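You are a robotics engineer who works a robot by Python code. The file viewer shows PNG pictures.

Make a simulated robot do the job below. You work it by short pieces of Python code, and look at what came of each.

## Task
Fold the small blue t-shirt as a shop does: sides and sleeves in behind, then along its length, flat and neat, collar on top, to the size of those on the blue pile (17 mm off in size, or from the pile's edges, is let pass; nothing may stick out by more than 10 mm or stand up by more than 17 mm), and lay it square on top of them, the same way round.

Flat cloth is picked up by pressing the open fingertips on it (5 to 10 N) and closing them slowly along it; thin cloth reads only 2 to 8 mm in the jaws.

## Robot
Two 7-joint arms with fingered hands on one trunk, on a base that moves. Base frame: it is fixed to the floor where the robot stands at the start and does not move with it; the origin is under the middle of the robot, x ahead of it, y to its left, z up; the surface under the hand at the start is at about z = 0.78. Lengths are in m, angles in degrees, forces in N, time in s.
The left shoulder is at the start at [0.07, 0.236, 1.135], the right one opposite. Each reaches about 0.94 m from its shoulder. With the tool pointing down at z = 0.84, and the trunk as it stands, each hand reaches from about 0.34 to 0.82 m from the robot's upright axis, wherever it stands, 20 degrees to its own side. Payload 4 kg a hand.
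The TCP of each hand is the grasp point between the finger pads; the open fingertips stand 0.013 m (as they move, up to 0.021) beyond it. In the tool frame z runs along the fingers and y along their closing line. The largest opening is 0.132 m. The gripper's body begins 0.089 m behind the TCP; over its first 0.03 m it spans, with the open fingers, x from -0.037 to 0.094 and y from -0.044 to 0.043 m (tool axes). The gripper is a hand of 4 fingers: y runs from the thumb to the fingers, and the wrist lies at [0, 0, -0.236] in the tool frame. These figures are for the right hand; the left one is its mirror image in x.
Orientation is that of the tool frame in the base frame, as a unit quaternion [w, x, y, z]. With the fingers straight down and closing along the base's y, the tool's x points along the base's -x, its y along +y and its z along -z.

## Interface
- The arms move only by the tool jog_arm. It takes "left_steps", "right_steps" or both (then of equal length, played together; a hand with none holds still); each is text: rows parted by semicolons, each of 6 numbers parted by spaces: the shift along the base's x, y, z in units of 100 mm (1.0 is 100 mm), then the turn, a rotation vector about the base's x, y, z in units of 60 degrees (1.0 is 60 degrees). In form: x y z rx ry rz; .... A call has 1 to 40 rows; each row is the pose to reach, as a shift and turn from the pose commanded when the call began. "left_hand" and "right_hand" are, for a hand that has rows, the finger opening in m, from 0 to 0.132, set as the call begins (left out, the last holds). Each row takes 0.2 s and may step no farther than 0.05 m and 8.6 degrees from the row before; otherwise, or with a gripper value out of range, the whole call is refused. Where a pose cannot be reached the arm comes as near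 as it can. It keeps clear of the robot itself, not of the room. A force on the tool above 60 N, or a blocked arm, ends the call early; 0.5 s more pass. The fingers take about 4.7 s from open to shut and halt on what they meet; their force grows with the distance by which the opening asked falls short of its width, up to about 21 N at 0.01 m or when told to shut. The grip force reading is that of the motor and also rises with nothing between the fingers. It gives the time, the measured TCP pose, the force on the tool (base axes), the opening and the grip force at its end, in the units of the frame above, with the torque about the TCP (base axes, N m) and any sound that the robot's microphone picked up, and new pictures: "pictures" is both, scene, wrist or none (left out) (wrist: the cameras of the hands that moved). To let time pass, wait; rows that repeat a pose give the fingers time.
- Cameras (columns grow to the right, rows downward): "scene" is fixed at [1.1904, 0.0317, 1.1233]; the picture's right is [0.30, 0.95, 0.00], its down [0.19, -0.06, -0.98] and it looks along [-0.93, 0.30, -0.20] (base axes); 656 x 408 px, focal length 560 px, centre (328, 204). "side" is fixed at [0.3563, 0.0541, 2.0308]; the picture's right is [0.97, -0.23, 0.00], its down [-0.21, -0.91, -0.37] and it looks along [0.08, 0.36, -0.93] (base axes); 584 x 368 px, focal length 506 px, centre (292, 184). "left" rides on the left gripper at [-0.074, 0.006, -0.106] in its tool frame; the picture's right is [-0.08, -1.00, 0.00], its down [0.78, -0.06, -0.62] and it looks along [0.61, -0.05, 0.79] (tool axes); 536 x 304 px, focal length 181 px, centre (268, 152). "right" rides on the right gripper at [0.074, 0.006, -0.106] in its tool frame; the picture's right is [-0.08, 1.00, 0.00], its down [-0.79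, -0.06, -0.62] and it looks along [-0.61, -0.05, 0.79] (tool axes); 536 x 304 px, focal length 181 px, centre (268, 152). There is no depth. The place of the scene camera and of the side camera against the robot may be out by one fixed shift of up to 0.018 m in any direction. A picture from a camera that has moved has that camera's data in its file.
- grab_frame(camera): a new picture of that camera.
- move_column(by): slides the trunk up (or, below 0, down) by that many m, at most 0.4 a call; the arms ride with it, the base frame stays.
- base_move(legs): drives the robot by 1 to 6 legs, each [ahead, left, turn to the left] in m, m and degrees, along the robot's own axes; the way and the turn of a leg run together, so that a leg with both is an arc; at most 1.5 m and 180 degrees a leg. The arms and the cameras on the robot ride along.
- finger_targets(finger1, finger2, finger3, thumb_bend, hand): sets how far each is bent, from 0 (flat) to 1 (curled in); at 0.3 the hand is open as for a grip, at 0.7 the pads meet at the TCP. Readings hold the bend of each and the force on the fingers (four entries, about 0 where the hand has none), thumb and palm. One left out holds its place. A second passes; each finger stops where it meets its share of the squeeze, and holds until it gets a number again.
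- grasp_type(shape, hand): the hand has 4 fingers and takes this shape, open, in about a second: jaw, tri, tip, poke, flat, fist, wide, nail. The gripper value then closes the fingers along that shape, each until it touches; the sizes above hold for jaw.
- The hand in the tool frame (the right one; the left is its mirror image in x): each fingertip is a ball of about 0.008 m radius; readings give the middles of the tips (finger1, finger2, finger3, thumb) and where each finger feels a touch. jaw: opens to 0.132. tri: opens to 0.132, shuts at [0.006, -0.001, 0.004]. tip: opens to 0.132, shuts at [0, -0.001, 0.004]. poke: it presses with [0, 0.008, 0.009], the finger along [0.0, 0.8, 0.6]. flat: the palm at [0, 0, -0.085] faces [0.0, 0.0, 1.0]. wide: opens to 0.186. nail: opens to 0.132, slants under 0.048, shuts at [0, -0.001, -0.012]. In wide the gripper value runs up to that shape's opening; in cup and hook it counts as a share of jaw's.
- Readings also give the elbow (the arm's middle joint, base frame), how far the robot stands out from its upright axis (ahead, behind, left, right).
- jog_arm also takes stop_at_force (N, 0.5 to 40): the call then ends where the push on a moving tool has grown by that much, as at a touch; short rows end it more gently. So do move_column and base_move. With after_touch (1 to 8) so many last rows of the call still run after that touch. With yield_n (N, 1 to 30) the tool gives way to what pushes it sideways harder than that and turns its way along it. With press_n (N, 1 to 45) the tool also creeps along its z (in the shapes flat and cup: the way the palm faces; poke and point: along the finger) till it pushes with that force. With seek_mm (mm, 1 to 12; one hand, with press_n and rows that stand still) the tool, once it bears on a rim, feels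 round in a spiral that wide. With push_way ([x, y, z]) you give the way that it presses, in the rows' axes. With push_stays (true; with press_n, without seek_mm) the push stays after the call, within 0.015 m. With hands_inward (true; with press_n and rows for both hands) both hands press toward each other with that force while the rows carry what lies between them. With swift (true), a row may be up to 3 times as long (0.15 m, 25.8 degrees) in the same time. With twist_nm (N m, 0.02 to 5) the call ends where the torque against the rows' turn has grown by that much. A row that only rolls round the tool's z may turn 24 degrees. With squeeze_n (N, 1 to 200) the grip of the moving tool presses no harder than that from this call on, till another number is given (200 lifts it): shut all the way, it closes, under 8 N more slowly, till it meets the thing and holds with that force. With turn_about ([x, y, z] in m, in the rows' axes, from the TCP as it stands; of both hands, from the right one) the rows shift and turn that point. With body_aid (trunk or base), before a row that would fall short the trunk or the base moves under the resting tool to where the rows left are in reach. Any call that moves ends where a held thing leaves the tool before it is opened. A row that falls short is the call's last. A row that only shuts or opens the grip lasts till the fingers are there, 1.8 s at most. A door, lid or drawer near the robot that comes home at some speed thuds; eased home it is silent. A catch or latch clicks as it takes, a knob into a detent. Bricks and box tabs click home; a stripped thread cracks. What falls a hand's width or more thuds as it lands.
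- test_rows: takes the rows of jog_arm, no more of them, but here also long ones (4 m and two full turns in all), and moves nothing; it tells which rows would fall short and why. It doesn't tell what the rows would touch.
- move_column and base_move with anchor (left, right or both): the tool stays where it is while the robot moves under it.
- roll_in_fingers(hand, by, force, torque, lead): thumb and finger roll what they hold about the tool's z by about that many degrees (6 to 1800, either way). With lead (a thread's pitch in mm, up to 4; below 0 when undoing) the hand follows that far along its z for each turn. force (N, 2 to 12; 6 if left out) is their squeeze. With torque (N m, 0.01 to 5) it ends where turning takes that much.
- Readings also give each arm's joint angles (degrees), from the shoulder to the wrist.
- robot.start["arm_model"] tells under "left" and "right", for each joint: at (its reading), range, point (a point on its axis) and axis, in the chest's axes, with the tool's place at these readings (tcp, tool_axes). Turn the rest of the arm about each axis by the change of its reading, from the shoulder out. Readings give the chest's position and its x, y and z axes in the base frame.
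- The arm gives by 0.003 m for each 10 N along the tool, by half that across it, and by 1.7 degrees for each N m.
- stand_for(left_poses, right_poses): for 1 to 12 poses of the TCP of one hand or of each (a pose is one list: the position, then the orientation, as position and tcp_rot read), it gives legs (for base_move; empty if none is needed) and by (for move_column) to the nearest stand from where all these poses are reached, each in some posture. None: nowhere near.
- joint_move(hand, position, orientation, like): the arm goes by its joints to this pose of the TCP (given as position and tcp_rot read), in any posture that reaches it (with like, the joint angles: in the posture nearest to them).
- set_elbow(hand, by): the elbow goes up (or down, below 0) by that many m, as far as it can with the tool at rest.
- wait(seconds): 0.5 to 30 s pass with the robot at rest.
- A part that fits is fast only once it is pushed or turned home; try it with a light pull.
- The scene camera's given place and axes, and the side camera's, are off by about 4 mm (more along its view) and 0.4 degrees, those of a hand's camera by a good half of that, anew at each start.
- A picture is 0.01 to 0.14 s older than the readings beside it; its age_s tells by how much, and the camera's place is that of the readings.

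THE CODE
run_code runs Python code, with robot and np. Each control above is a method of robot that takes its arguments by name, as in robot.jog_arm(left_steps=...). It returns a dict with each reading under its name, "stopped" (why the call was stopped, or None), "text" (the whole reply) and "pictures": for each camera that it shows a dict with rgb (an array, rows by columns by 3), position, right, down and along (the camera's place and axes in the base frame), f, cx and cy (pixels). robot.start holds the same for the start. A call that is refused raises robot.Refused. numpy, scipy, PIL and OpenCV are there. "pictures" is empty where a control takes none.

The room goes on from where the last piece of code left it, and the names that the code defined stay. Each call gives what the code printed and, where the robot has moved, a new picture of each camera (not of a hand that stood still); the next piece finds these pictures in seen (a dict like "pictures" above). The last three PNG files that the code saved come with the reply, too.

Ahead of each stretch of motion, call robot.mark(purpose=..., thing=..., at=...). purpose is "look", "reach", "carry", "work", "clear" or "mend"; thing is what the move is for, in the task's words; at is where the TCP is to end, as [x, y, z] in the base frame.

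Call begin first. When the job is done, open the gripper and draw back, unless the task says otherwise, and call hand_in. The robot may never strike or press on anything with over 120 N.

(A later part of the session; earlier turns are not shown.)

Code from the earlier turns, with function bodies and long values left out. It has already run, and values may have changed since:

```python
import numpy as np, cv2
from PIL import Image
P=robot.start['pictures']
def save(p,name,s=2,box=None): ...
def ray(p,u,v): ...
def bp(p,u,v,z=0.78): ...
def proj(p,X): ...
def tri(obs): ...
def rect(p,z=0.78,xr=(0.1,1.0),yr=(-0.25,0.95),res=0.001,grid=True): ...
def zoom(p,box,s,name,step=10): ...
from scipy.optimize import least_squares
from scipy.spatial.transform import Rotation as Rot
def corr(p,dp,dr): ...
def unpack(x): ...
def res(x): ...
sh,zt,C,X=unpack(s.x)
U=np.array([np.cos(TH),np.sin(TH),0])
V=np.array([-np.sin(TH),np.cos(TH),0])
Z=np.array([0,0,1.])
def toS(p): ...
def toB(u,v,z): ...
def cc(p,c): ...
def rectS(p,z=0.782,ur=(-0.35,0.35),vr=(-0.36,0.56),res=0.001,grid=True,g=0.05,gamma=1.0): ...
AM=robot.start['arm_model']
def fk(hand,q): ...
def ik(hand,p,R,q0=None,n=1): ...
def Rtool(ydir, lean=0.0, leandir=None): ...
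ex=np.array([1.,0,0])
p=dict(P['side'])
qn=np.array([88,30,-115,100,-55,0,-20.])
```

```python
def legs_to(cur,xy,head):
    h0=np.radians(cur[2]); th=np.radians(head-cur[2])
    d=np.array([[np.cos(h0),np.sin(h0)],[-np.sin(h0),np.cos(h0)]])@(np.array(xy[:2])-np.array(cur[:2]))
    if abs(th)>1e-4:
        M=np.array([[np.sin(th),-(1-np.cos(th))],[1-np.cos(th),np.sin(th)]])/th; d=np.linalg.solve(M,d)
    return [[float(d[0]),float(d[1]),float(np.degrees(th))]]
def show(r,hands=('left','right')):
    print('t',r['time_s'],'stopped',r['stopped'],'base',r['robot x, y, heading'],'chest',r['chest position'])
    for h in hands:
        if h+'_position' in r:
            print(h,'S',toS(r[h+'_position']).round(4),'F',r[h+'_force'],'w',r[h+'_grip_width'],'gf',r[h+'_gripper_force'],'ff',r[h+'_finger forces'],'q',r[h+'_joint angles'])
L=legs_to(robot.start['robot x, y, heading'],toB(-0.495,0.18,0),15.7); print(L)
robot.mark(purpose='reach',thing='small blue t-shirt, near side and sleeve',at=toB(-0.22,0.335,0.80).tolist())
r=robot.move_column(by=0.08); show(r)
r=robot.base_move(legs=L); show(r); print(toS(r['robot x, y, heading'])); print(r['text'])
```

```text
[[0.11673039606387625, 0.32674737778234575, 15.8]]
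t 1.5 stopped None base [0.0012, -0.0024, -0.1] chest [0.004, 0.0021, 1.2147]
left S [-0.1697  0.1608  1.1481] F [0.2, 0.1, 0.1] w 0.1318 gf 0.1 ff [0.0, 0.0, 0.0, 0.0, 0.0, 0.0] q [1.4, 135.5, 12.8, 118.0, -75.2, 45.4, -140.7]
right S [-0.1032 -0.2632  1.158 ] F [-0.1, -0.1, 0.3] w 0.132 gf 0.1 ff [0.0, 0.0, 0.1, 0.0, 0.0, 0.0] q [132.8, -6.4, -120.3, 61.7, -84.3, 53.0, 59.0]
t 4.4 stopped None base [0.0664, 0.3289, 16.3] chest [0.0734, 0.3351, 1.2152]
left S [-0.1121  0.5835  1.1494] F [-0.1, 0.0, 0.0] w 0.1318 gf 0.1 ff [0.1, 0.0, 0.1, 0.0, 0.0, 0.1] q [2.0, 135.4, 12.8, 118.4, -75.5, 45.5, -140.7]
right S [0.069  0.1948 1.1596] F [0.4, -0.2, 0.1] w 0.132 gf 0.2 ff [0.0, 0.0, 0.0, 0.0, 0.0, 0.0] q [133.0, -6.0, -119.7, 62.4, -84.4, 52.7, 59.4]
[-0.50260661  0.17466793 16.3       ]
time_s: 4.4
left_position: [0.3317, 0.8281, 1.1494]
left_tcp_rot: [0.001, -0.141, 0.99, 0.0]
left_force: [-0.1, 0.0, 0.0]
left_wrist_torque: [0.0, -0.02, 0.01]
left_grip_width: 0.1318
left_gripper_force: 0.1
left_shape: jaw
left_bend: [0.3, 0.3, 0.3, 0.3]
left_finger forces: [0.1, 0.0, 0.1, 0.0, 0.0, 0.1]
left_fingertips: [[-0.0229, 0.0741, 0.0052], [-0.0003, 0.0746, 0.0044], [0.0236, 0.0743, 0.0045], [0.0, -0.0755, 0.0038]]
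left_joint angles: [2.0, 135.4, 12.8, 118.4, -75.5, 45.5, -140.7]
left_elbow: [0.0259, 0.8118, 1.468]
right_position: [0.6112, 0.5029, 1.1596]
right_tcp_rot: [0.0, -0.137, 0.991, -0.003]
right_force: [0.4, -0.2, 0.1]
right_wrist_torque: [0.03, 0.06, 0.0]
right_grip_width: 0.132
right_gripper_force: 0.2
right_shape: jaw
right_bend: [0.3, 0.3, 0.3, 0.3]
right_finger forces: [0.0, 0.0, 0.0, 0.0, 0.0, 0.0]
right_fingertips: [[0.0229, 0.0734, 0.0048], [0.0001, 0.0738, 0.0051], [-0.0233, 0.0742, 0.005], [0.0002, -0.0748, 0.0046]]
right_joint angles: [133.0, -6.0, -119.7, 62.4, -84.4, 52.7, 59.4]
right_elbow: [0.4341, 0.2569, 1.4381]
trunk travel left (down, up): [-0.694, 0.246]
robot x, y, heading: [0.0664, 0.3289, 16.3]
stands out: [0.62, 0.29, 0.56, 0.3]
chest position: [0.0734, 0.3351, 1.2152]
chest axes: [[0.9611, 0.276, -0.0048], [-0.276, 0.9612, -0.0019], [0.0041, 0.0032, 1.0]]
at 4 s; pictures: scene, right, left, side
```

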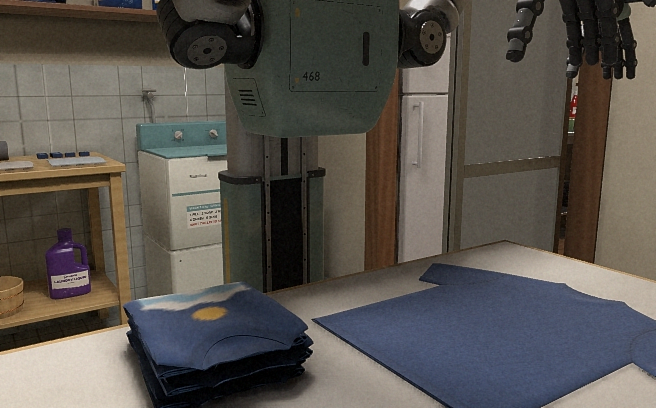

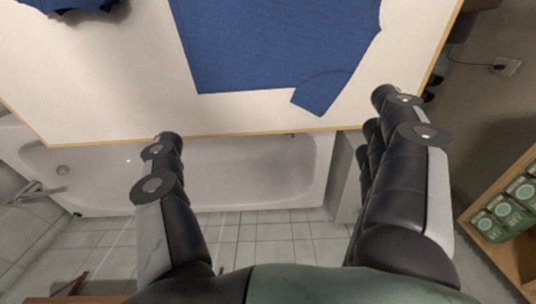

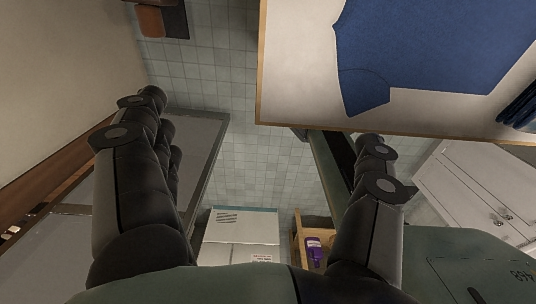

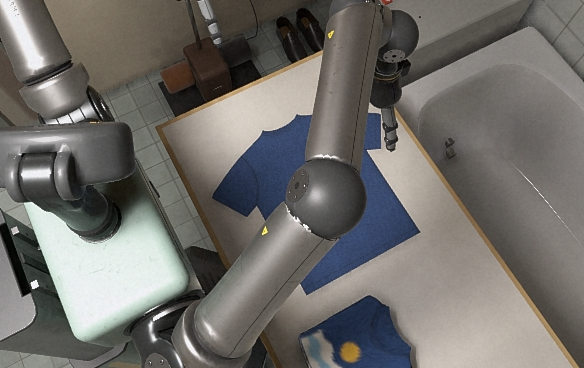

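```python
from scipy.spatial.transform import Slerp
from scipy.interpolate import CubicSpline, PchipInterpolator
last=r
def q2R(q): return Rot.from_quat([q[1],q[2],q[3],q[0]]).as_matrix()
def R2q(R):
    q=Rot.from_matrix(R).as_quat(); return [float(q[3]),float(q[0]),float(q[1]),float(q[2])]
def pose(h): return np.array(last[h+'_position']),q2R(last[h+'_tcp_rot'])
def rows_of(h,poses,start=None):
    p0,R0=start or pose(h)
    return '; '.join(' '.join('%.4f'%a for a in np.r_[(p-p0)*10,np.degrees(Rot.from_matrix(R@R0.T).as_rotvec())/60]) for p,R in poses)
def path(h,way,n,ease=True,start=None,ts=None):
    way=[start or pose(h)]+list(way)
    Pn=np.array([w[0] for w in way]); Rn=Rot.from_matrix(np.array([w[1] for w in way]))
    if ts is None:
        d=np.linalg.norm(np.diff(Pn,axis=0),axis=1)+0.15*(Rn[1:]*Rn[:-1].inv()).magnitude()+1e-6
        ts=np.r_[0,np.cumsum(d)]/d.sum()
    f=PchipInterpolator(ts,Pn); sl=Slerp(ts,Rn)
    t=np.arange(1,n+1)/n
    if ease: t=0.5*t+0.5*(0.5-0.5*np.cos(np.pi*t))
    t=np.clip(t,0,1)
    return [(f(a),sl(a).as_matrix()) for a in t]
def jog(L=None,R=None,test=False,**kw):
    global last
    if L is not None: kw['left_steps']=rows_of('left',L)
    if R is not None: kw['right_steps']=rows_of('right',R)
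    if test:
        t=robot.test_rows(**{k:v for k,v in kw.items() if k.endswith('steps')}); print(t['text']); return t
    last=robot.jog_arm(**kw); show(last); return last
RN=Rtool(-U)
Lp=path('left',[(toB(-0.215,0.36,0.92),RN),(toB(-0.215,0.335,0.82),RN)],18)
Rp=path('right',[(toB(-0.125,0.04,0.92),RN),(toB(-0.134,0.03,0.82),RN)],18)
jog(Lp,Rp,test=True)
kw=dict(res=0.001)
Image.fromarray(np.vstack([rectS(seen['left'],ur=(-0.35,0.05),**kw),rectS(seen['right'],ur=(-0.05,0.35),**kw)])).save('r1.png')
for c,n,uv in[('left','slN_hi',(349.5,117)),('right','slF_hi',(321,117))]: print(c,toS(bp(seen[c],*uv,0.7825)))
```

```text
left hand would fall short: row 8, 9, 10, 11, 12, 13, 14, 15, 16, 17, 18 (row 8: joint 4 at its end (1 is at the shoulder); short by 0.009 m and 2.0 degrees; another posture of the arm reaches the last pose; with body_aid the robot looks for a place from which the rows are in reach)
left fingertips at the last pose, as now bent (base frame): [[0.221, 0.562, 0.815], [0.228, 0.54, 0.815], [0.234, 0.518, 0.815], [0.372, 0.58, 0.816]]
right fingertips at the last pose, as now bent (base frame): [[0.394, 0.245, 0.815], [0.388, 0.268, 0.815], [0.382, 0.29, 0.815], [0.531, 0.308, 0.816]]
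left [-0.25955725  0.33428563  0.7825    ]
right [0.25317732 0.33345409 0.7825    ]
at 4 s; pictures: scene, side, r1.png
```

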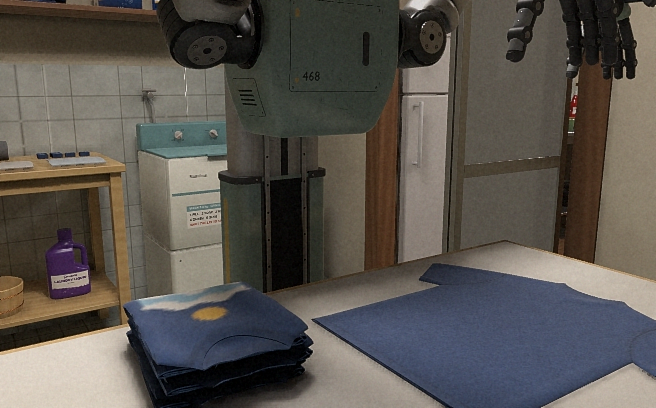

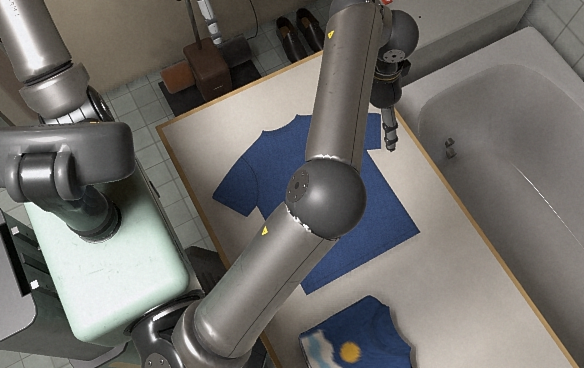

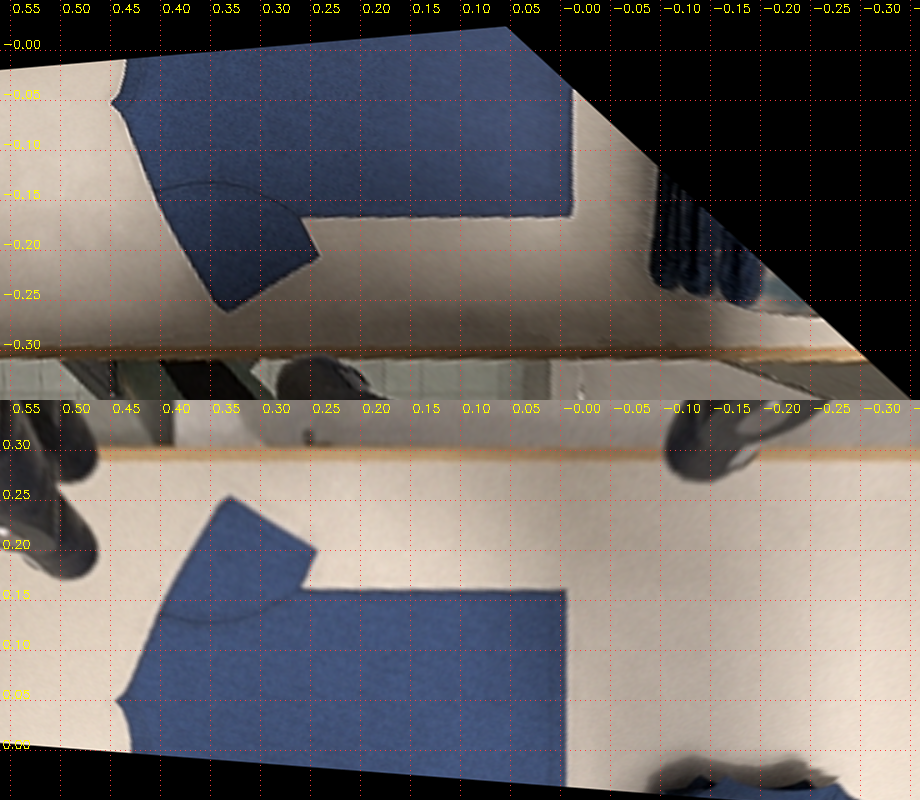

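```python
def chest():
    return np.array(last['chest position']),np.array(last['chest axes']).T
def ikB(h,p,R,q0,n=1):
    c,A=chest(); return ik(h,A.T@(p-c),A.T@R,q0=q0,n=n)
def fkB(h,q):
    c,A=chest(); t,R,pts=fk(h,q); return c+A@t,A@R,pts@A.T+c
print(fkB('left',last['left_joint angles'])[0],last['left_position'])
for tgt in [(-0.19,0.36,0.88),(-0.215,0.335,0.86),(-0.215,0.335,0.79)]:
    q,e,c=ikB('left',toB(*tgt),RN,qn); print(tgt,q.round(0),e)
q,e,c=ikB('left',toB(-0.19,0.36,0.88),RN,qn)
q0=np.array(last['left_joint angles'])
for a in np.linspace(0,1,9):
    t,R,pts=fkB('left',q0+(q-q0)*a); print(toS(t).round(3),R[:,2].round(2),'elbow',toS(pts[3]).round(2))
Lp=path('left',[(toB(-0.15,0.48,0.93),Rtool(-U*0.9+V*0.4)),(toB(-0.215,0.335,0.82),RN)],20)
Lp2=[(toB(-0.215+0.25*a,0.335,0.82+0.13*np.sin(np.pi*a)),Rtool(-U,30*a,U)) for a in np.linspace(0.07,1,15)]
jog(Lp+Lp2,None,test=True)
```

```text
[0.32900629 0.82553263 1.15107566] [0.3317, 0.8281, 1.1494]
(-0.19, 0.36, 0.88) [  95.   44. -102.  142.  -82.   -2.    7.] 13.075413623560392
(-0.215, 0.335, 0.86) [  91.   37. -103.  142.  -82.   -6.   14.] 18.167889007093542
(-0.215, 0.335, 0.79) [  94.   32. -124.  140.  -65.  -22.   12.] 0.0023651917283783485
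[-0.115  0.582  1.151] [ 0.  0. -1.] elbow [-0.41  0.65  1.47]
[-0.141  0.616  1.102] [ 0.07 -0.1  -0.99] elbow [-0.45  0.7   1.41]
[-0.155  0.607  1.04 ] [ 0.11 -0.22 -0.97] elbow [-0.46  0.74  1.34]
[-0.158  0.563  0.983] [ 0.11 -0.33 -0.94] elbow [-0.44  0.76  1.27]
[-0.157  0.498  0.941] [ 0.07 -0.4  -0.91] elbow [-0.4   0.76  1.22]
[-0.16   0.43   0.915] [ 0.01 -0.42 -0.91] elbow [-0.34  0.75  1.18]
[-0.17   0.376  0.898] [-0.05 -0.35 -0.93] elbow [-0.27  0.72  1.17]
[-0.181  0.351  0.885] [-0.08 -0.21 -0.97] elbow [-0.21  0.68  1.19]
[-0.182  0.358  0.877] [-0.05 -0.   -1.  ] elbow [-0.16  0.63  1.23]
left hand would fall short: row 16, 17, 18, 19, 20, 21, 28, 29, 30, 31, 32, 33, 34, 35 (row 16: joint 1, 4 at its end (1 is at the shoulder); short by 0.009 m and 1.0 degrees; another posture of the arm reaches the last pose; with body_aid the robot looks for a place from which the rows are in reach)
left fingertips at the last pose, as now bent (base frame): [[0.469, 0.632, 0.853], [0.476, 0.61, 0.853], [0.482, 0.587, 0.853], [0.601, 0.645, 0.779]]
at 4 s; pictures: scene, side
```

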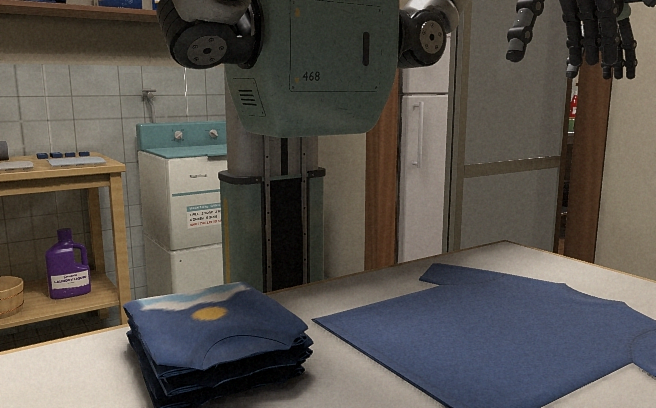

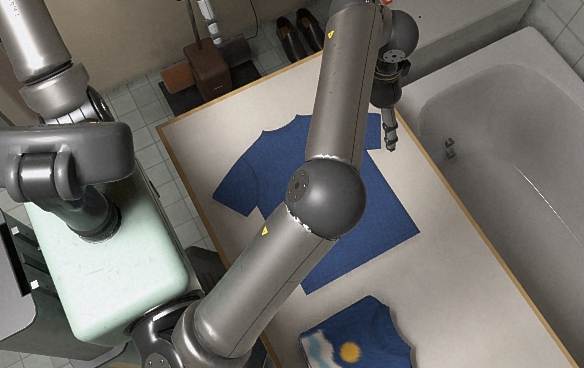

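```python
tg=toB(-0.165,0.345,0.87)
q,e,c=ikB('left',tg,RN,qn); print(q.round(0),e)
robot.mark(purpose='reach',thing='near sleeve of the small blue t-shirt',at=toB(-0.215,0.335,0.79).tolist())
last=robot.joint_move(hand='left',position=tg.tolist(),orientation=R2q(RN),like=q.tolist()); show(last)
Lp=path('left',[(toB(-0.215,0.335,0.812),RN)],16)
Rp=path('right',[(toB(-0.11,0.05,0.93),RN),(toB(-0.134,0.03,0.812),RN)],16)
Lp2=[(toB(-0.215+0.25*a,0.335,0.80+0.12*np.sin(np.pi*a)),Rtool(-U,30*a,U)) for a in np.linspace(0.07,1,15)]
Rp2=[(toB(-0.134+0.09*a,0.03,0.80+0.04*np.sin(np.pi*a)),Rtool(-U,40*a,U)) for a in np.linspace(0.07,1,15)]
jog(Lp+Lp2,Rp+Rp2,test=True)
```

```text
[ 110.   37. -121.  140.  -66.   -4.    8.] 0.0025780694936447072
t 9.7 stopped None base [0.0664, 0.3288, 16.3] chest [0.0739, 0.3347, 1.2149]
left S [-0.1653  0.3451  0.8701] F [3.4, -1.5, 2.9] w 0.1318 gf 0.0 ff [0.1, 0.1, 0.0, 0.1, 0.0, 0.0] q [109.8, 37.3, -120.1, 141.2, -66.5, -3.8, 8.8]
right S [0.0692 0.1946 1.1596] F [0.1, 0.0, 0.0] w 0.132 gf 0.1 ff [0.1, 0.0, 0.1, 0.1, 0.0, 0.1] q [133.0, -6.1, -119.6, 62.2, -84.6, 52.6, 59.3]
every row is in reach
left fingertips at the last pose, as now bent (base frame): [[0.471, 0.633, 0.833], [0.477, 0.611, 0.833], [0.483, 0.589, 0.832], [0.602, 0.646, 0.758]]
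right fingertips at the last pose, as now bent (base frame): [[0.494, 0.274, 0.844], [0.488, 0.296, 0.844], [0.482, 0.318, 0.844], [0.598, 0.327, 0.748]]
at 10 s; pictures: scene, left, side
```

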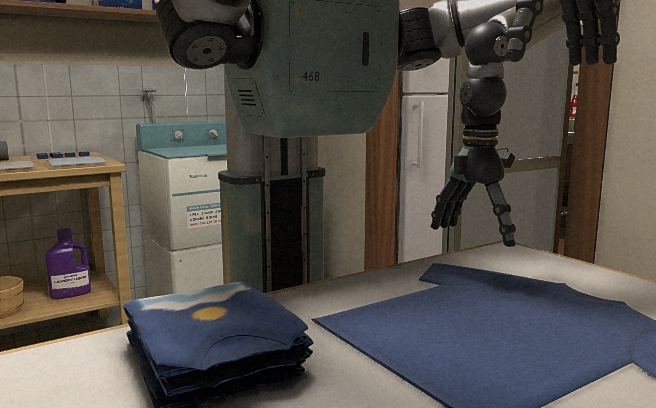

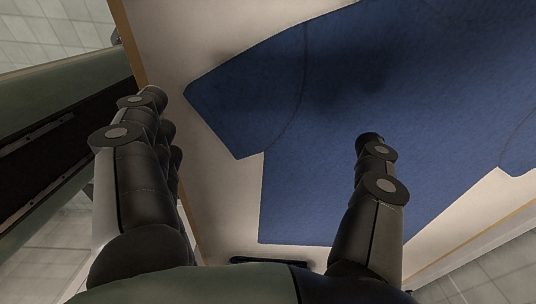

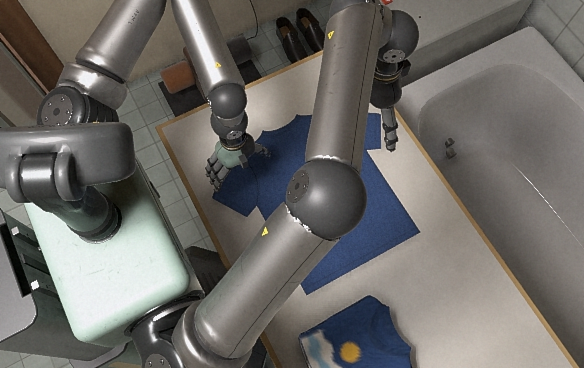

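```python
print('left cam slN_hi',toS(bp(seen['left'],183,94,0.783)),'slN_lo',toS(bp(seen['left'],237,160,0.783)),'pit',toS(bp(seen['left'],264,151,0.783)))
robot.mark(purpose='reach',thing='near sleeve and near hem corner of the small blue t-shirt',at=toB(-0.215,0.333,0.815).tolist())
Lp=path('left',[(toB(-0.215,0.333,0.815),RN)],18)
Rp=path('right',[(toB(-0.11,0.05,0.93),RN),(toB(-0.134,0.029,0.815),RN)],18)
jog(Lp,Rp,left_hand=0.036,right_hand=0.036,pictures='wrist')
print(last['left_fingertips'],last['right_fingertips'])
```

```text
left cam slN_hi [-0.25751511  0.33910087  0.783     ] slN_lo [-0.2015891   0.24834656  0.783     ] pit [-0.16463251  0.26754289  0.783     ]
t 14.4 stopped None base [0.0664, 0.3288, 16.3] chest [0.0738, 0.3338, 1.2154]
left S [-0.2146  0.3329  0.8152] F [3.3, -1.3, 2.9] w 0.0373 gf 0.0 ff [0.0, 0.0, 0.1, 0.1, 0.0, 0.0] q [99.5, 30.2, -124.0, 143.4, -65.4, -17.9, 16.5]
right S [-0.1361  0.0278  0.8145] F [0.1, 0.1, -0.1] w 0.0351 gf 0.0 ff [0.0, 0.0, 0.0, 0.0, 0.0, 0.0] q [103.4, 31.5, -125.4, 130.7, -61.0, -8.8, 3.9]
[[-0.022, 0.0257, 0.0048], [0.0, 0.0266, 0.005], [0.023, 0.0254, 0.0047], [-0.0001, -0.0279, 0.0028]] [[0.0224, 0.026, 0.0048], [0.0001, 0.0254, 0.005], [-0.0229, 0.026, 0.0049], [-0.0001, -0.0273, 0.004]]
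at 14 s; pictures: scene, right, left, side
```

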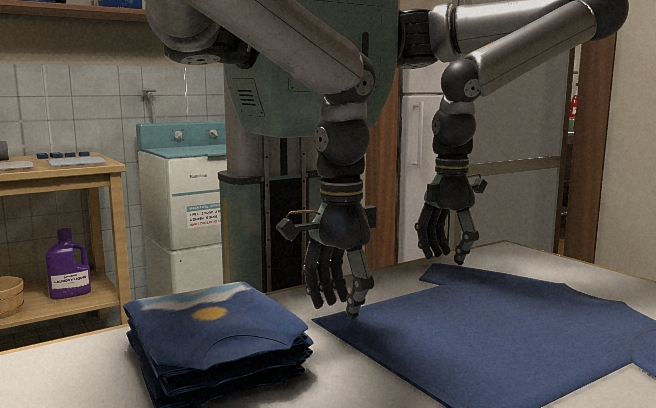

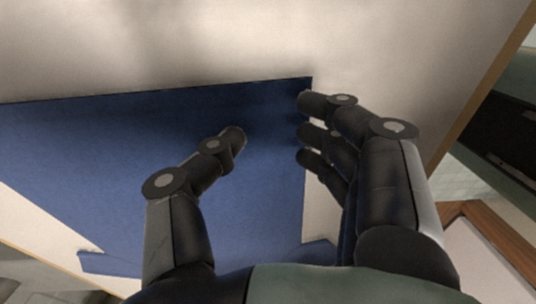

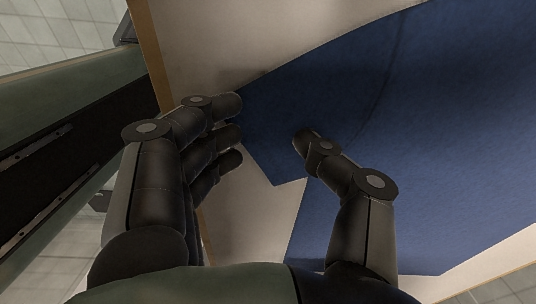

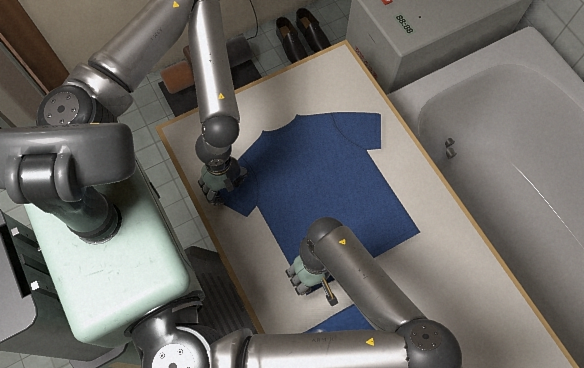

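```python
def tips(h):
    p,R=pose(h); return np.array([toS(p+R@np.array(t)) for t in last[h+'_fingertips']])
def handview(h,z=0.783,half=0.09,res=0.0003,gamma=0.7,p=None):
    c=toS(pose(h)[0]); ur=(c[0]-half,c[0]+half); vr=(c[1]-half,c[1]+half)
    im=rectS(p or seen[h],z=z,ur=ur,vr=vr,res=res,g=0.02,gamma=gamma)
    for t in tips(h): cv2.circle(im,(int((vr[1]-t[1])/res),int((ur[1]-t[0])/res)),int(0.008/res),(0,255,0),1)
    return im[:595,:595]
Image.fromarray(np.hstack([handview('left'),handview('right')])).save('r1.png')
print(tips('left').round(4),tips('right').round(4),last['left_wrist_torque'])
```

```text
[[-0.2403  0.355   0.8104]
 [-0.2412  0.333   0.8101]
 [-0.24    0.31    0.8104]
 [-0.1867  0.333   0.8125]] [[-0.1622  0.0055  0.8099]
 [-0.1615  0.0278  0.8097]
 [-0.162   0.0508  0.8097]
 [-0.1088  0.0278  0.8103]] [0.23, 0.53, 0.02]
at 14 s; pictures: r1.png
```

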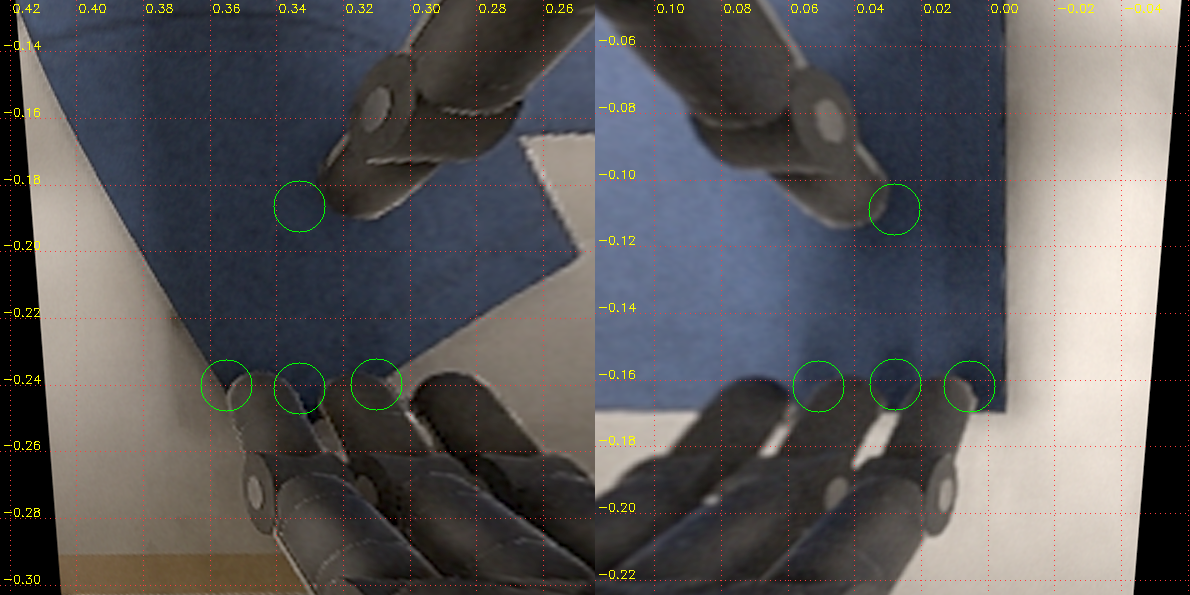

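```python
robot.mark(purpose='reach',thing='near sleeve and near hem corner of the small blue t-shirt',at=toB(-0.215,0.333,0.794).tolist())
Lp=path('left',[(toB(-0.2155,0.333,0.790),RN)],6,ease=False)
Rp=path('right',[(toB(-0.137,0.028,0.790),RN)],6,ease=False)
jog(Lp,Rp,stop_at_force=4,pictures='wrist')
print(last['left_fingertips'],last['right_fingertips'])
```

```text
t 16.2 stopped stopped in row 6 (right hand): the force on the tool changed by as much as was asked; the commanded pose now lies on the row's line, as far along as the tool got base [0.0664, 0.3288, 16.3] chest [0.0737, 0.3337, 1.2177]
left S [-0.215   0.3328  0.7951] F [0.1, -0.1, 1.0] w 0.0375 gf 0.0 ff [0.0, 0.0, 0.0, 0.1, 0.1, 0.0] q [95.7, 30.0, -125.3, 140.7, -64.6, -21.4, 14.1]
right S [-0.1362  0.0278  0.7962] F [0.1, 0.0, 2.0] w 0.0354 gf 0.0 ff [0.1, 0.0, 0.0, 0.0, 0.0, 0.0] q [100.5, 30.8, -126.5, 129.0, -59.8, -12.0, 2.6]
[[-0.022, 0.0257, 0.0048], [0.0, 0.0266, 0.005], [0.023, 0.0254, 0.0047], [-0.0001, -0.0279, 0.0028]] [[0.0224, 0.026, 0.0048], [0.0001, 0.0254, 0.005], [-0.0229, 0.026, 0.0049], [-0.0001, -0.0273, 0.004]]
at 16 s; pictures: scene, right, left, side
```

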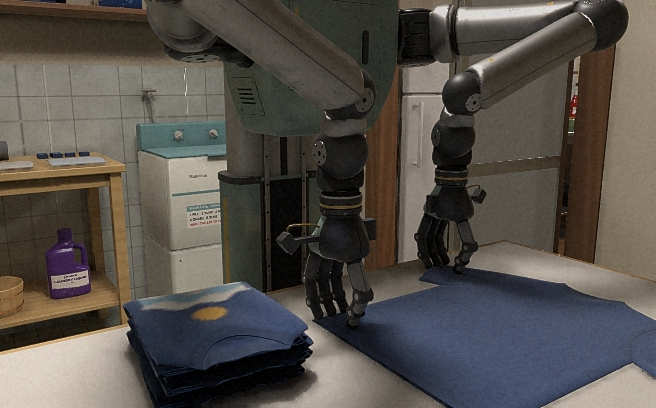

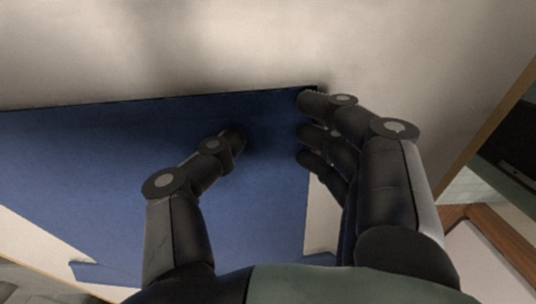

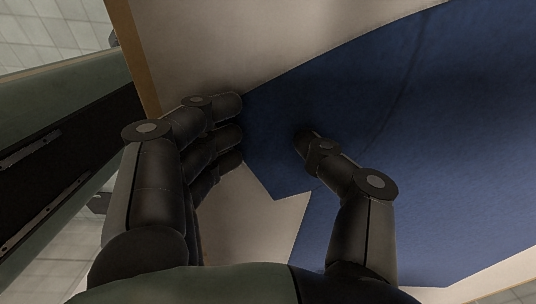

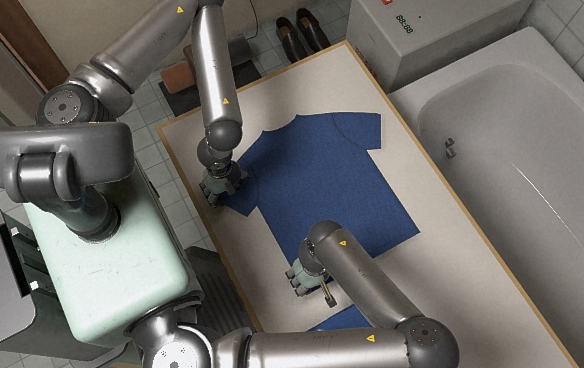

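```python
def hold(h,n): return [pose(h)]*n
def slide(h,d,n,extra=0):
    p,R=pose(h); return [(p+d*min(1,(i+1)/n),R) for i in range(n+extra)]
robot.mark(purpose='work',thing='pinch the near edge of the small blue t-shirt',at=toB(-0.202,0.333,0.794).tolist())
jog(hold('left',4),hold('right',4),press_n=7)
jog(slide('left',U*0.013,5,3),slide('right',U*0.013,5,3),press_n=7,left_hand=0.0,right_hand=0.0,pictures='wrist')
print(last['left_fingertips'],last['right_fingertips'])
save(robot.grab_frame(camera='scene')['pictures']['scene'],'s.png',5,(280,200,520,350))
```

```text
t 17.5 stopped None base [0.0664, 0.3288, 16.3] chest [0.0732, 0.3333, 1.2178]
left S [-0.2147  0.333   0.7946] F [0.6, 0.3, 8.7] w 0.0354 gf 0.0 ff [0.1, 0.0, 0.0, 0.0, 0.1, 0.0] q [95.6, 29.9, -125.3, 140.5, -64.7, -21.3, 14.0]
right S [-0.1362  0.028   0.7957] F [0.0, -0.7, 6.5] w 0.0365 gf 0.1 ff [0.0, 0.0, 0.0, 0.1, 0.0, 0.0] q [100.3, 30.9, -126.5, 128.9, -59.7, -12.0, 2.4]
t 19.7 stopped None base [0.0664, 0.3288, 16.3] chest [0.0727, 0.3333, 1.2176]
left S [-0.2032  0.333   0.7946] F [-0.7, -0.1, 8.4] w 0.0 gf 8.1 ff [0.0, 0.0, 0.0, 0.0, 0.0, 0.0] q [96.1, 30.8, -124.8, 138.6, -64.4, -19.5, 11.4]
right S [-0.1234  0.0284  0.7969] F [-1.1, 0.3, 8.3] w 0.0 gf 14.1 ff [0.0, 0.1, 0.0, 0.0, 0.0, 0.0] q [100.6, 31.0, -126.1, 126.9, -59.6, -10.8, 0.6]
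[[-0.023, 0.004, 0.0051], [0.0006, 0.0081, 0.005], [0.0228, 0.0017, 0.0063], [-0.0003, -0.012, 0.0027]] [[0.023, 0.0038, 0.0064], [-0.0002, 0.0068, 0.007], [-0.0233, 0.0021, 0.0062], [-0.0005, -0.0104, 0.0043]]
at 20 s; pictures: scene, right, left, side, s.png
```

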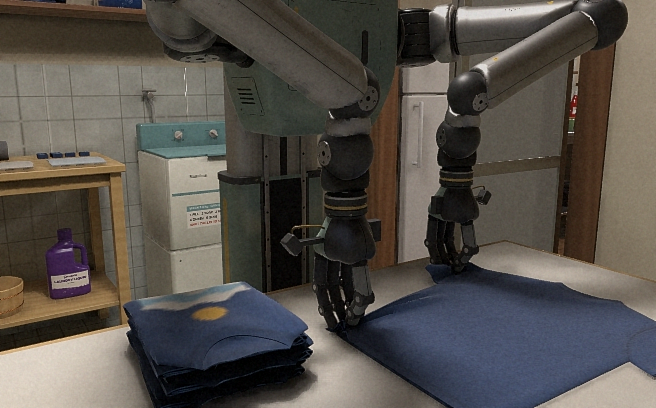

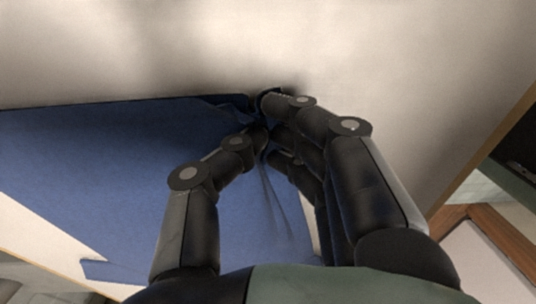

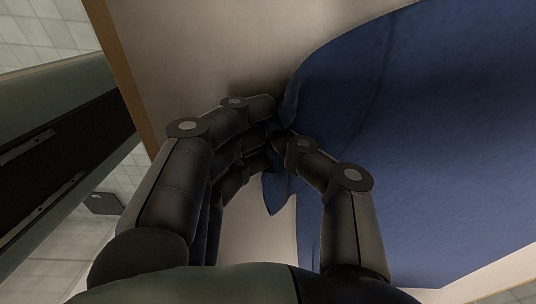

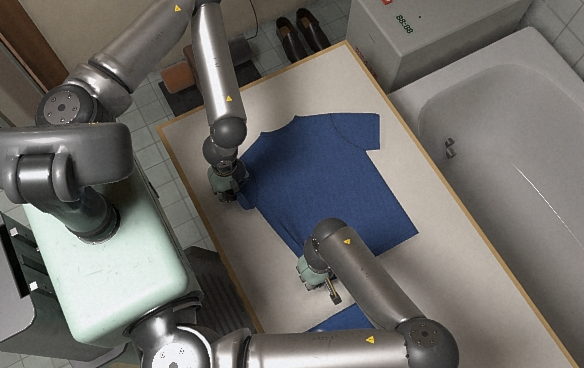

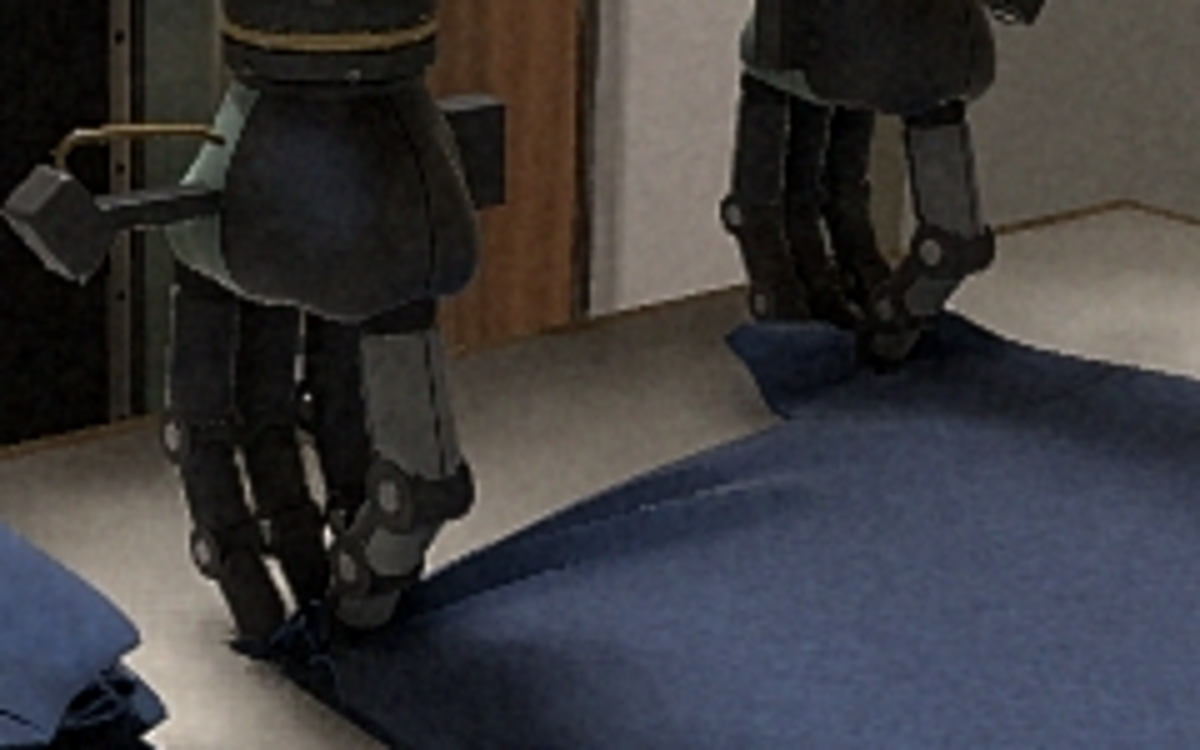

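```python
def big(p,box,s,g=0.6):
    im=np.asarray(p['rgb'])[box[1]:box[3],box[0]:box[2]]
    im=(255*(im/255.)**g).astype(np.uint8)
    return cv2.resize(im,None,fx=s,fy=s,interpolation=cv2.INTER_CUBIC)
def avg(c,n=4):
    ps=[robot.grab_frame(camera=c)['pictures'][c] for i in range(n)]
    p=dict(ps[-1]); p['rgb']=np.mean([q['rgb'].astype(float) for q in ps],0).astype(np.uint8); return cc(p,c)
Image.fromarray(np.hstack([big(avg('left'),(210,60,350,230),5,0.5),big(avg('right'),(190,60,330,230),5,0.5)])).save('z1.png')
Image.fromarray(rectS(avg('side'),res=0.0008)).save('r1.png')
print(last['text'])
```

```text
time_s: 19.7
left_position: [0.3118, 0.5623, 0.7946]
left_tcp_rot: [-0.001, 0.797, -0.605, -0.003]
left_force: [-0.7, -0.1, 8.4]
left_mean force: [0.48, 0.06, 7.77]
left_wrist_torque: [-0.02, -0.05, 0.0]
left_grip_width: 0.0
left_gripper_force: 8.1
left_shape: jaw
left_bend: [0.71, 0.7, 0.72, 0.68]
left_finger forces: [0.0, 0.0, 0.0, 0.0, 0.0, 0.0]
left_fingertips: [[-0.023, 0.004, 0.0051], [0.0006, 0.0081, 0.005], [0.0228, 0.0017, 0.0063], [-0.0003, -0.012, 0.0027]]
left_joint angles: [96.1, 30.8, -124.8, 138.6, -64.4, -19.5, 11.4]
left_elbow: [0.327, 0.8128, 1.232]
right_position: [0.471, 0.2907, 0.7969]
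right_tcp_rot: [-0.003, 0.796, -0.605, 0.002]
right_force: [-1.1, 0.3, 8.3]
right_mean force: [-0.81, -0.33, 8.98]
right_wrist_torque: [0.03, -0.04, 0.01]
right_grip_width: 0.0
right_gripper_force: 14.1
right_shape: jaw
right_bend: [0.72, 0.7, 0.72, 0.7]
right_finger forces: [0.0, 0.1, 0.0, 0.0, 0.0, 0.0]
right_fingertips: [[0.023, 0.0038, 0.0064], [-0.0002, 0.0068, 0.007], [-0.0233, 0.0021, 0.0062], [-0.0005, -0.0104, 0.0043]]
right_joint angles: [100.6, 31.0, -126.1, 126.9, -59.6, -10.8, 0.6]
right_elbow: [0.5411, 0.0581, 1.2561]
left joints allow a turn about the tool's z of: [180.0, -160.0]
right joints allow a turn about the tool's z of: [170.0, -170.0]
trunk travel left (down, up): [-0.694, 0.246]
robot x, y, heading: [0.0664, 0.3288, 16.3]
stands out: [0.46, 0.29, 0.47, 0.47]
chest position: [0.0727, 0.3333, 1.2176]
chest axes: [[0.9612, 0.2759, -0.0039], [-0.2759, 0.9612, -0.001], [0.0035, 0.002, 1.0]]
at 20 s; pictures: z1.png, r1.png
```

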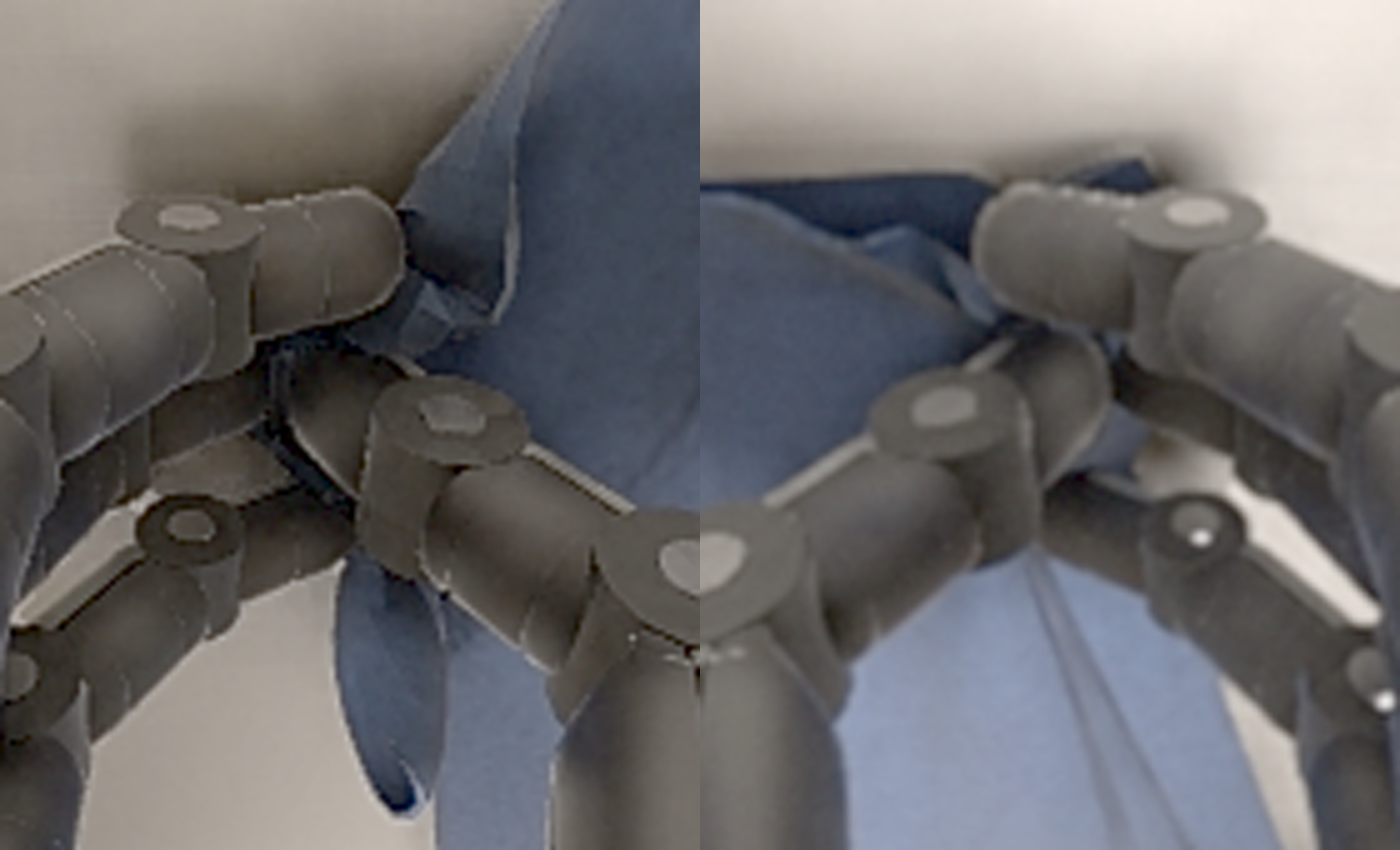

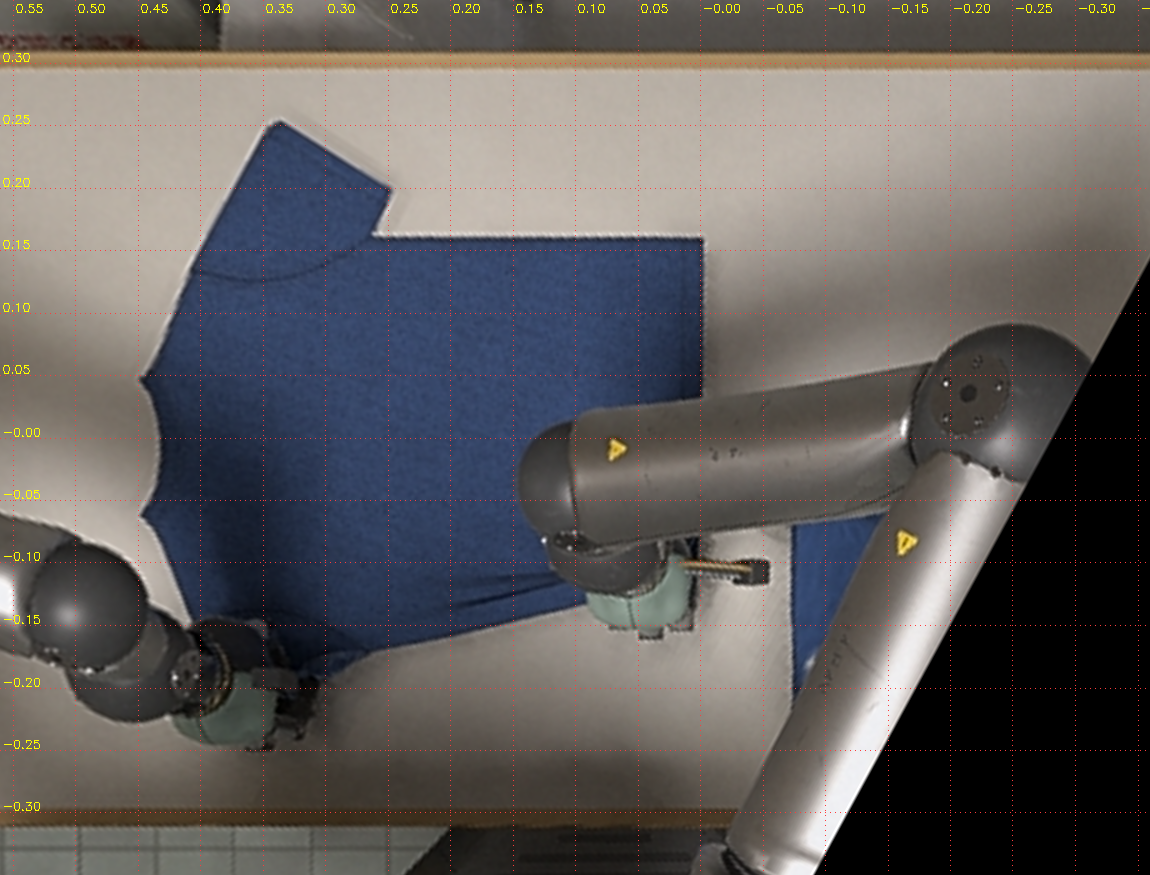

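```python
robot.mark(purpose='work',thing='fold the near side and sleeve in',at=toB(0.01,0.333,0.80).tolist())
Lp=path('left',[(toB(-0.190,0.333,0.825),Rtool(-U,3,U)),(toB(-0.15,0.333,0.870),Rtool(-U,10,U)),(toB(-0.10,0.333,0.890),Rtool(-U,18,U))],10)
Rp=path('right',[(toB(-0.119,0.028,0.808),Rtool(-U,5,U)),(toB(-0.108,0.028,0.820),Rtool(-U,14,U)),(toB(-0.094,0.028,0.824),Rtool(-U,25,U))],10)
jog(Lp,Rp,pictures='wrist')
Image.fromarray(big(avg('scene'),(280,190,560,360),5,0.7)).save('s.png')
```

```text
t 23.0 stopped None base [0.0664, 0.3289, 16.3] chest [0.0741, 0.334, 1.2155]
left S [-0.0991  0.3326  0.8879] F [-1.0, -0.2, 0.9] w 0.0 gf 21.1 ff [0.1, 0.1, 0.0, 0.1, 0.0, 0.2] q [108.0, 31.4, -118.1, 113.4, -70.6, 24.3, -11.5]
right S [-0.0944  0.028   0.8208] F [-0.3, 0.9, -0.3] w 0.0 gf 20.9 ff [0.0, 0.0, 0.0, 0.0, 0.0, 0.0] q [100.4, 25.5, -124.3, 101.4, -66.3, 27.5, -17.8]
at 23 s; pictures: scene, right, left, side, s.png
```

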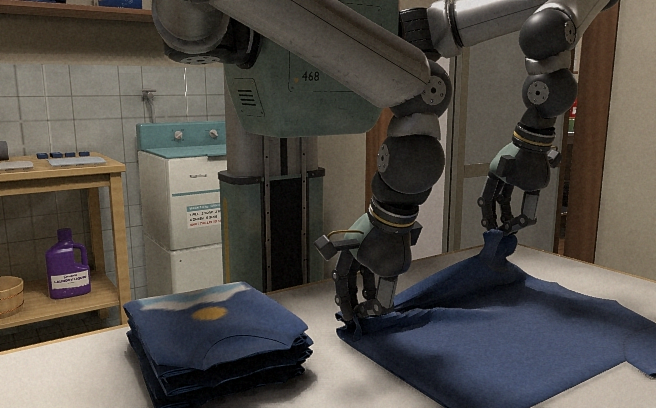

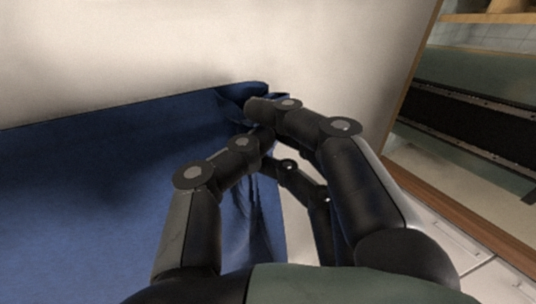

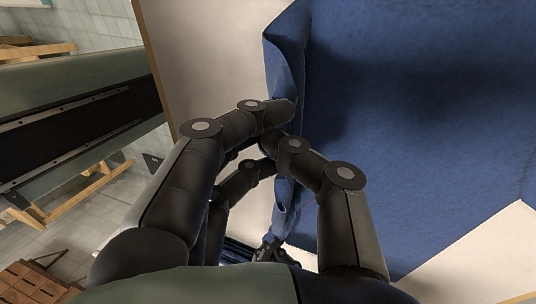

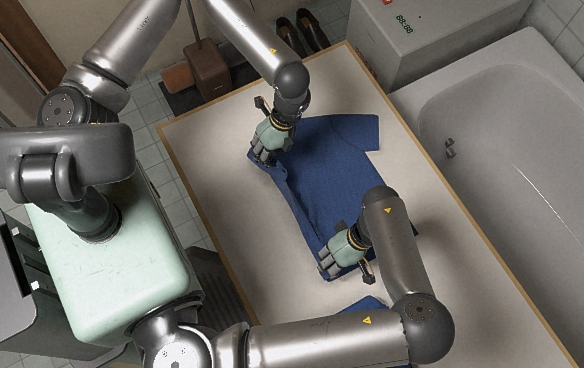

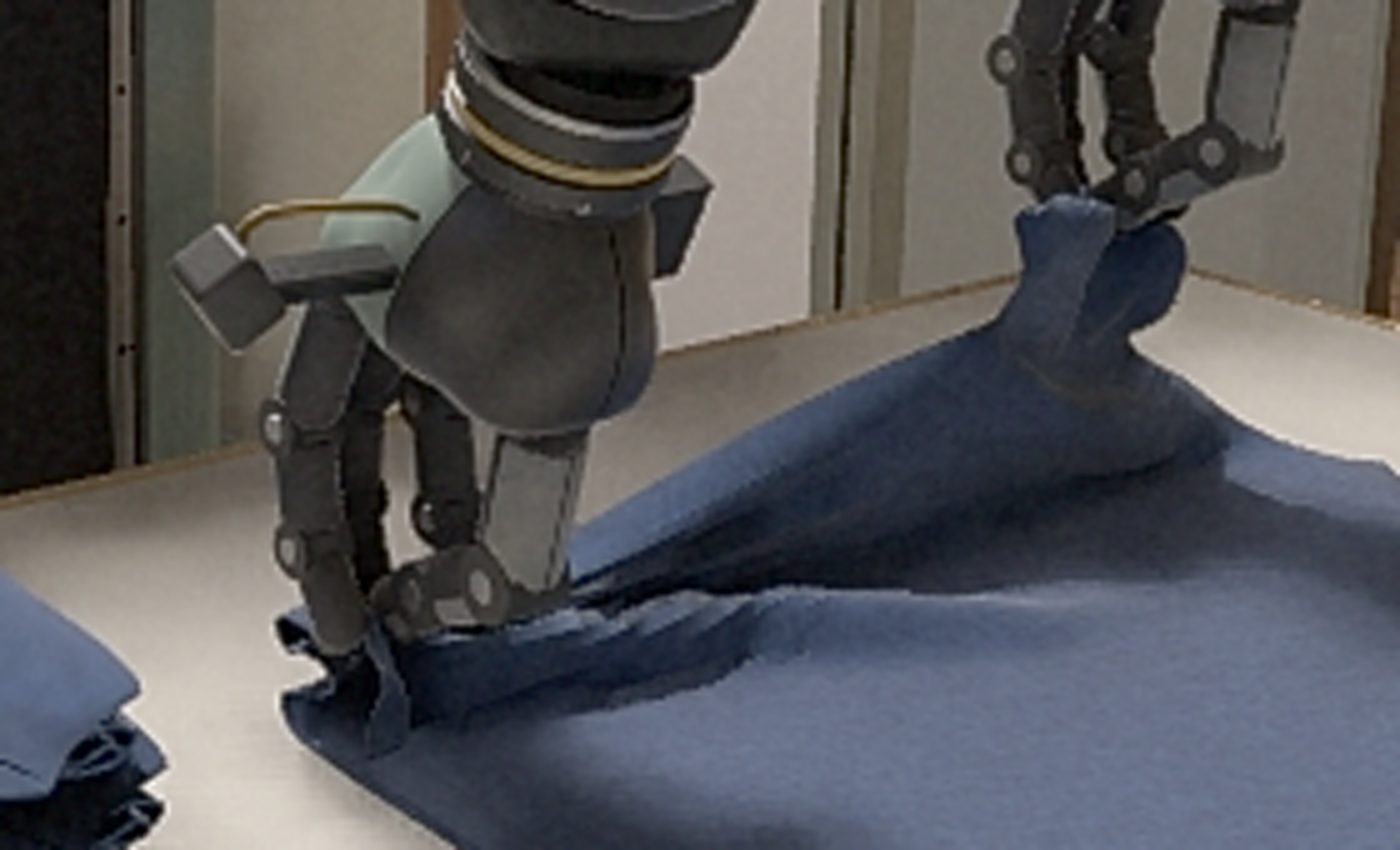

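```python
Image.fromarray(np.hstack([big(avg('left'),(210,0,370,280),4,0.5),big(avg('right'),(180,0,340,280),4,0.5)])).save('z1.png')
Image.fromarray(rectS(avg('side'),res=0.0006,ur=(-0.25,0.3),vr=(-0.1,0.52),gamma=0.7)).save('r1.png')
print(last['left_fingertips'],last['right_fingertips'])
```

```text
[[-0.0229, -0.0078, 0.0001], [-0.0007, 0.0118, 0.0067], [0.0229, -0.0076, 0.0013], [0.0001, -0.0043, 0.0015]] [[0.0231, -0.009, 0.0002], [-0.0001, 0.0113, 0.0073], [-0.0227, -0.0077, 0.001], [-0.0004, -0.006, 0.0026]]
at 23 s; pictures: z1.png, r1.png
```

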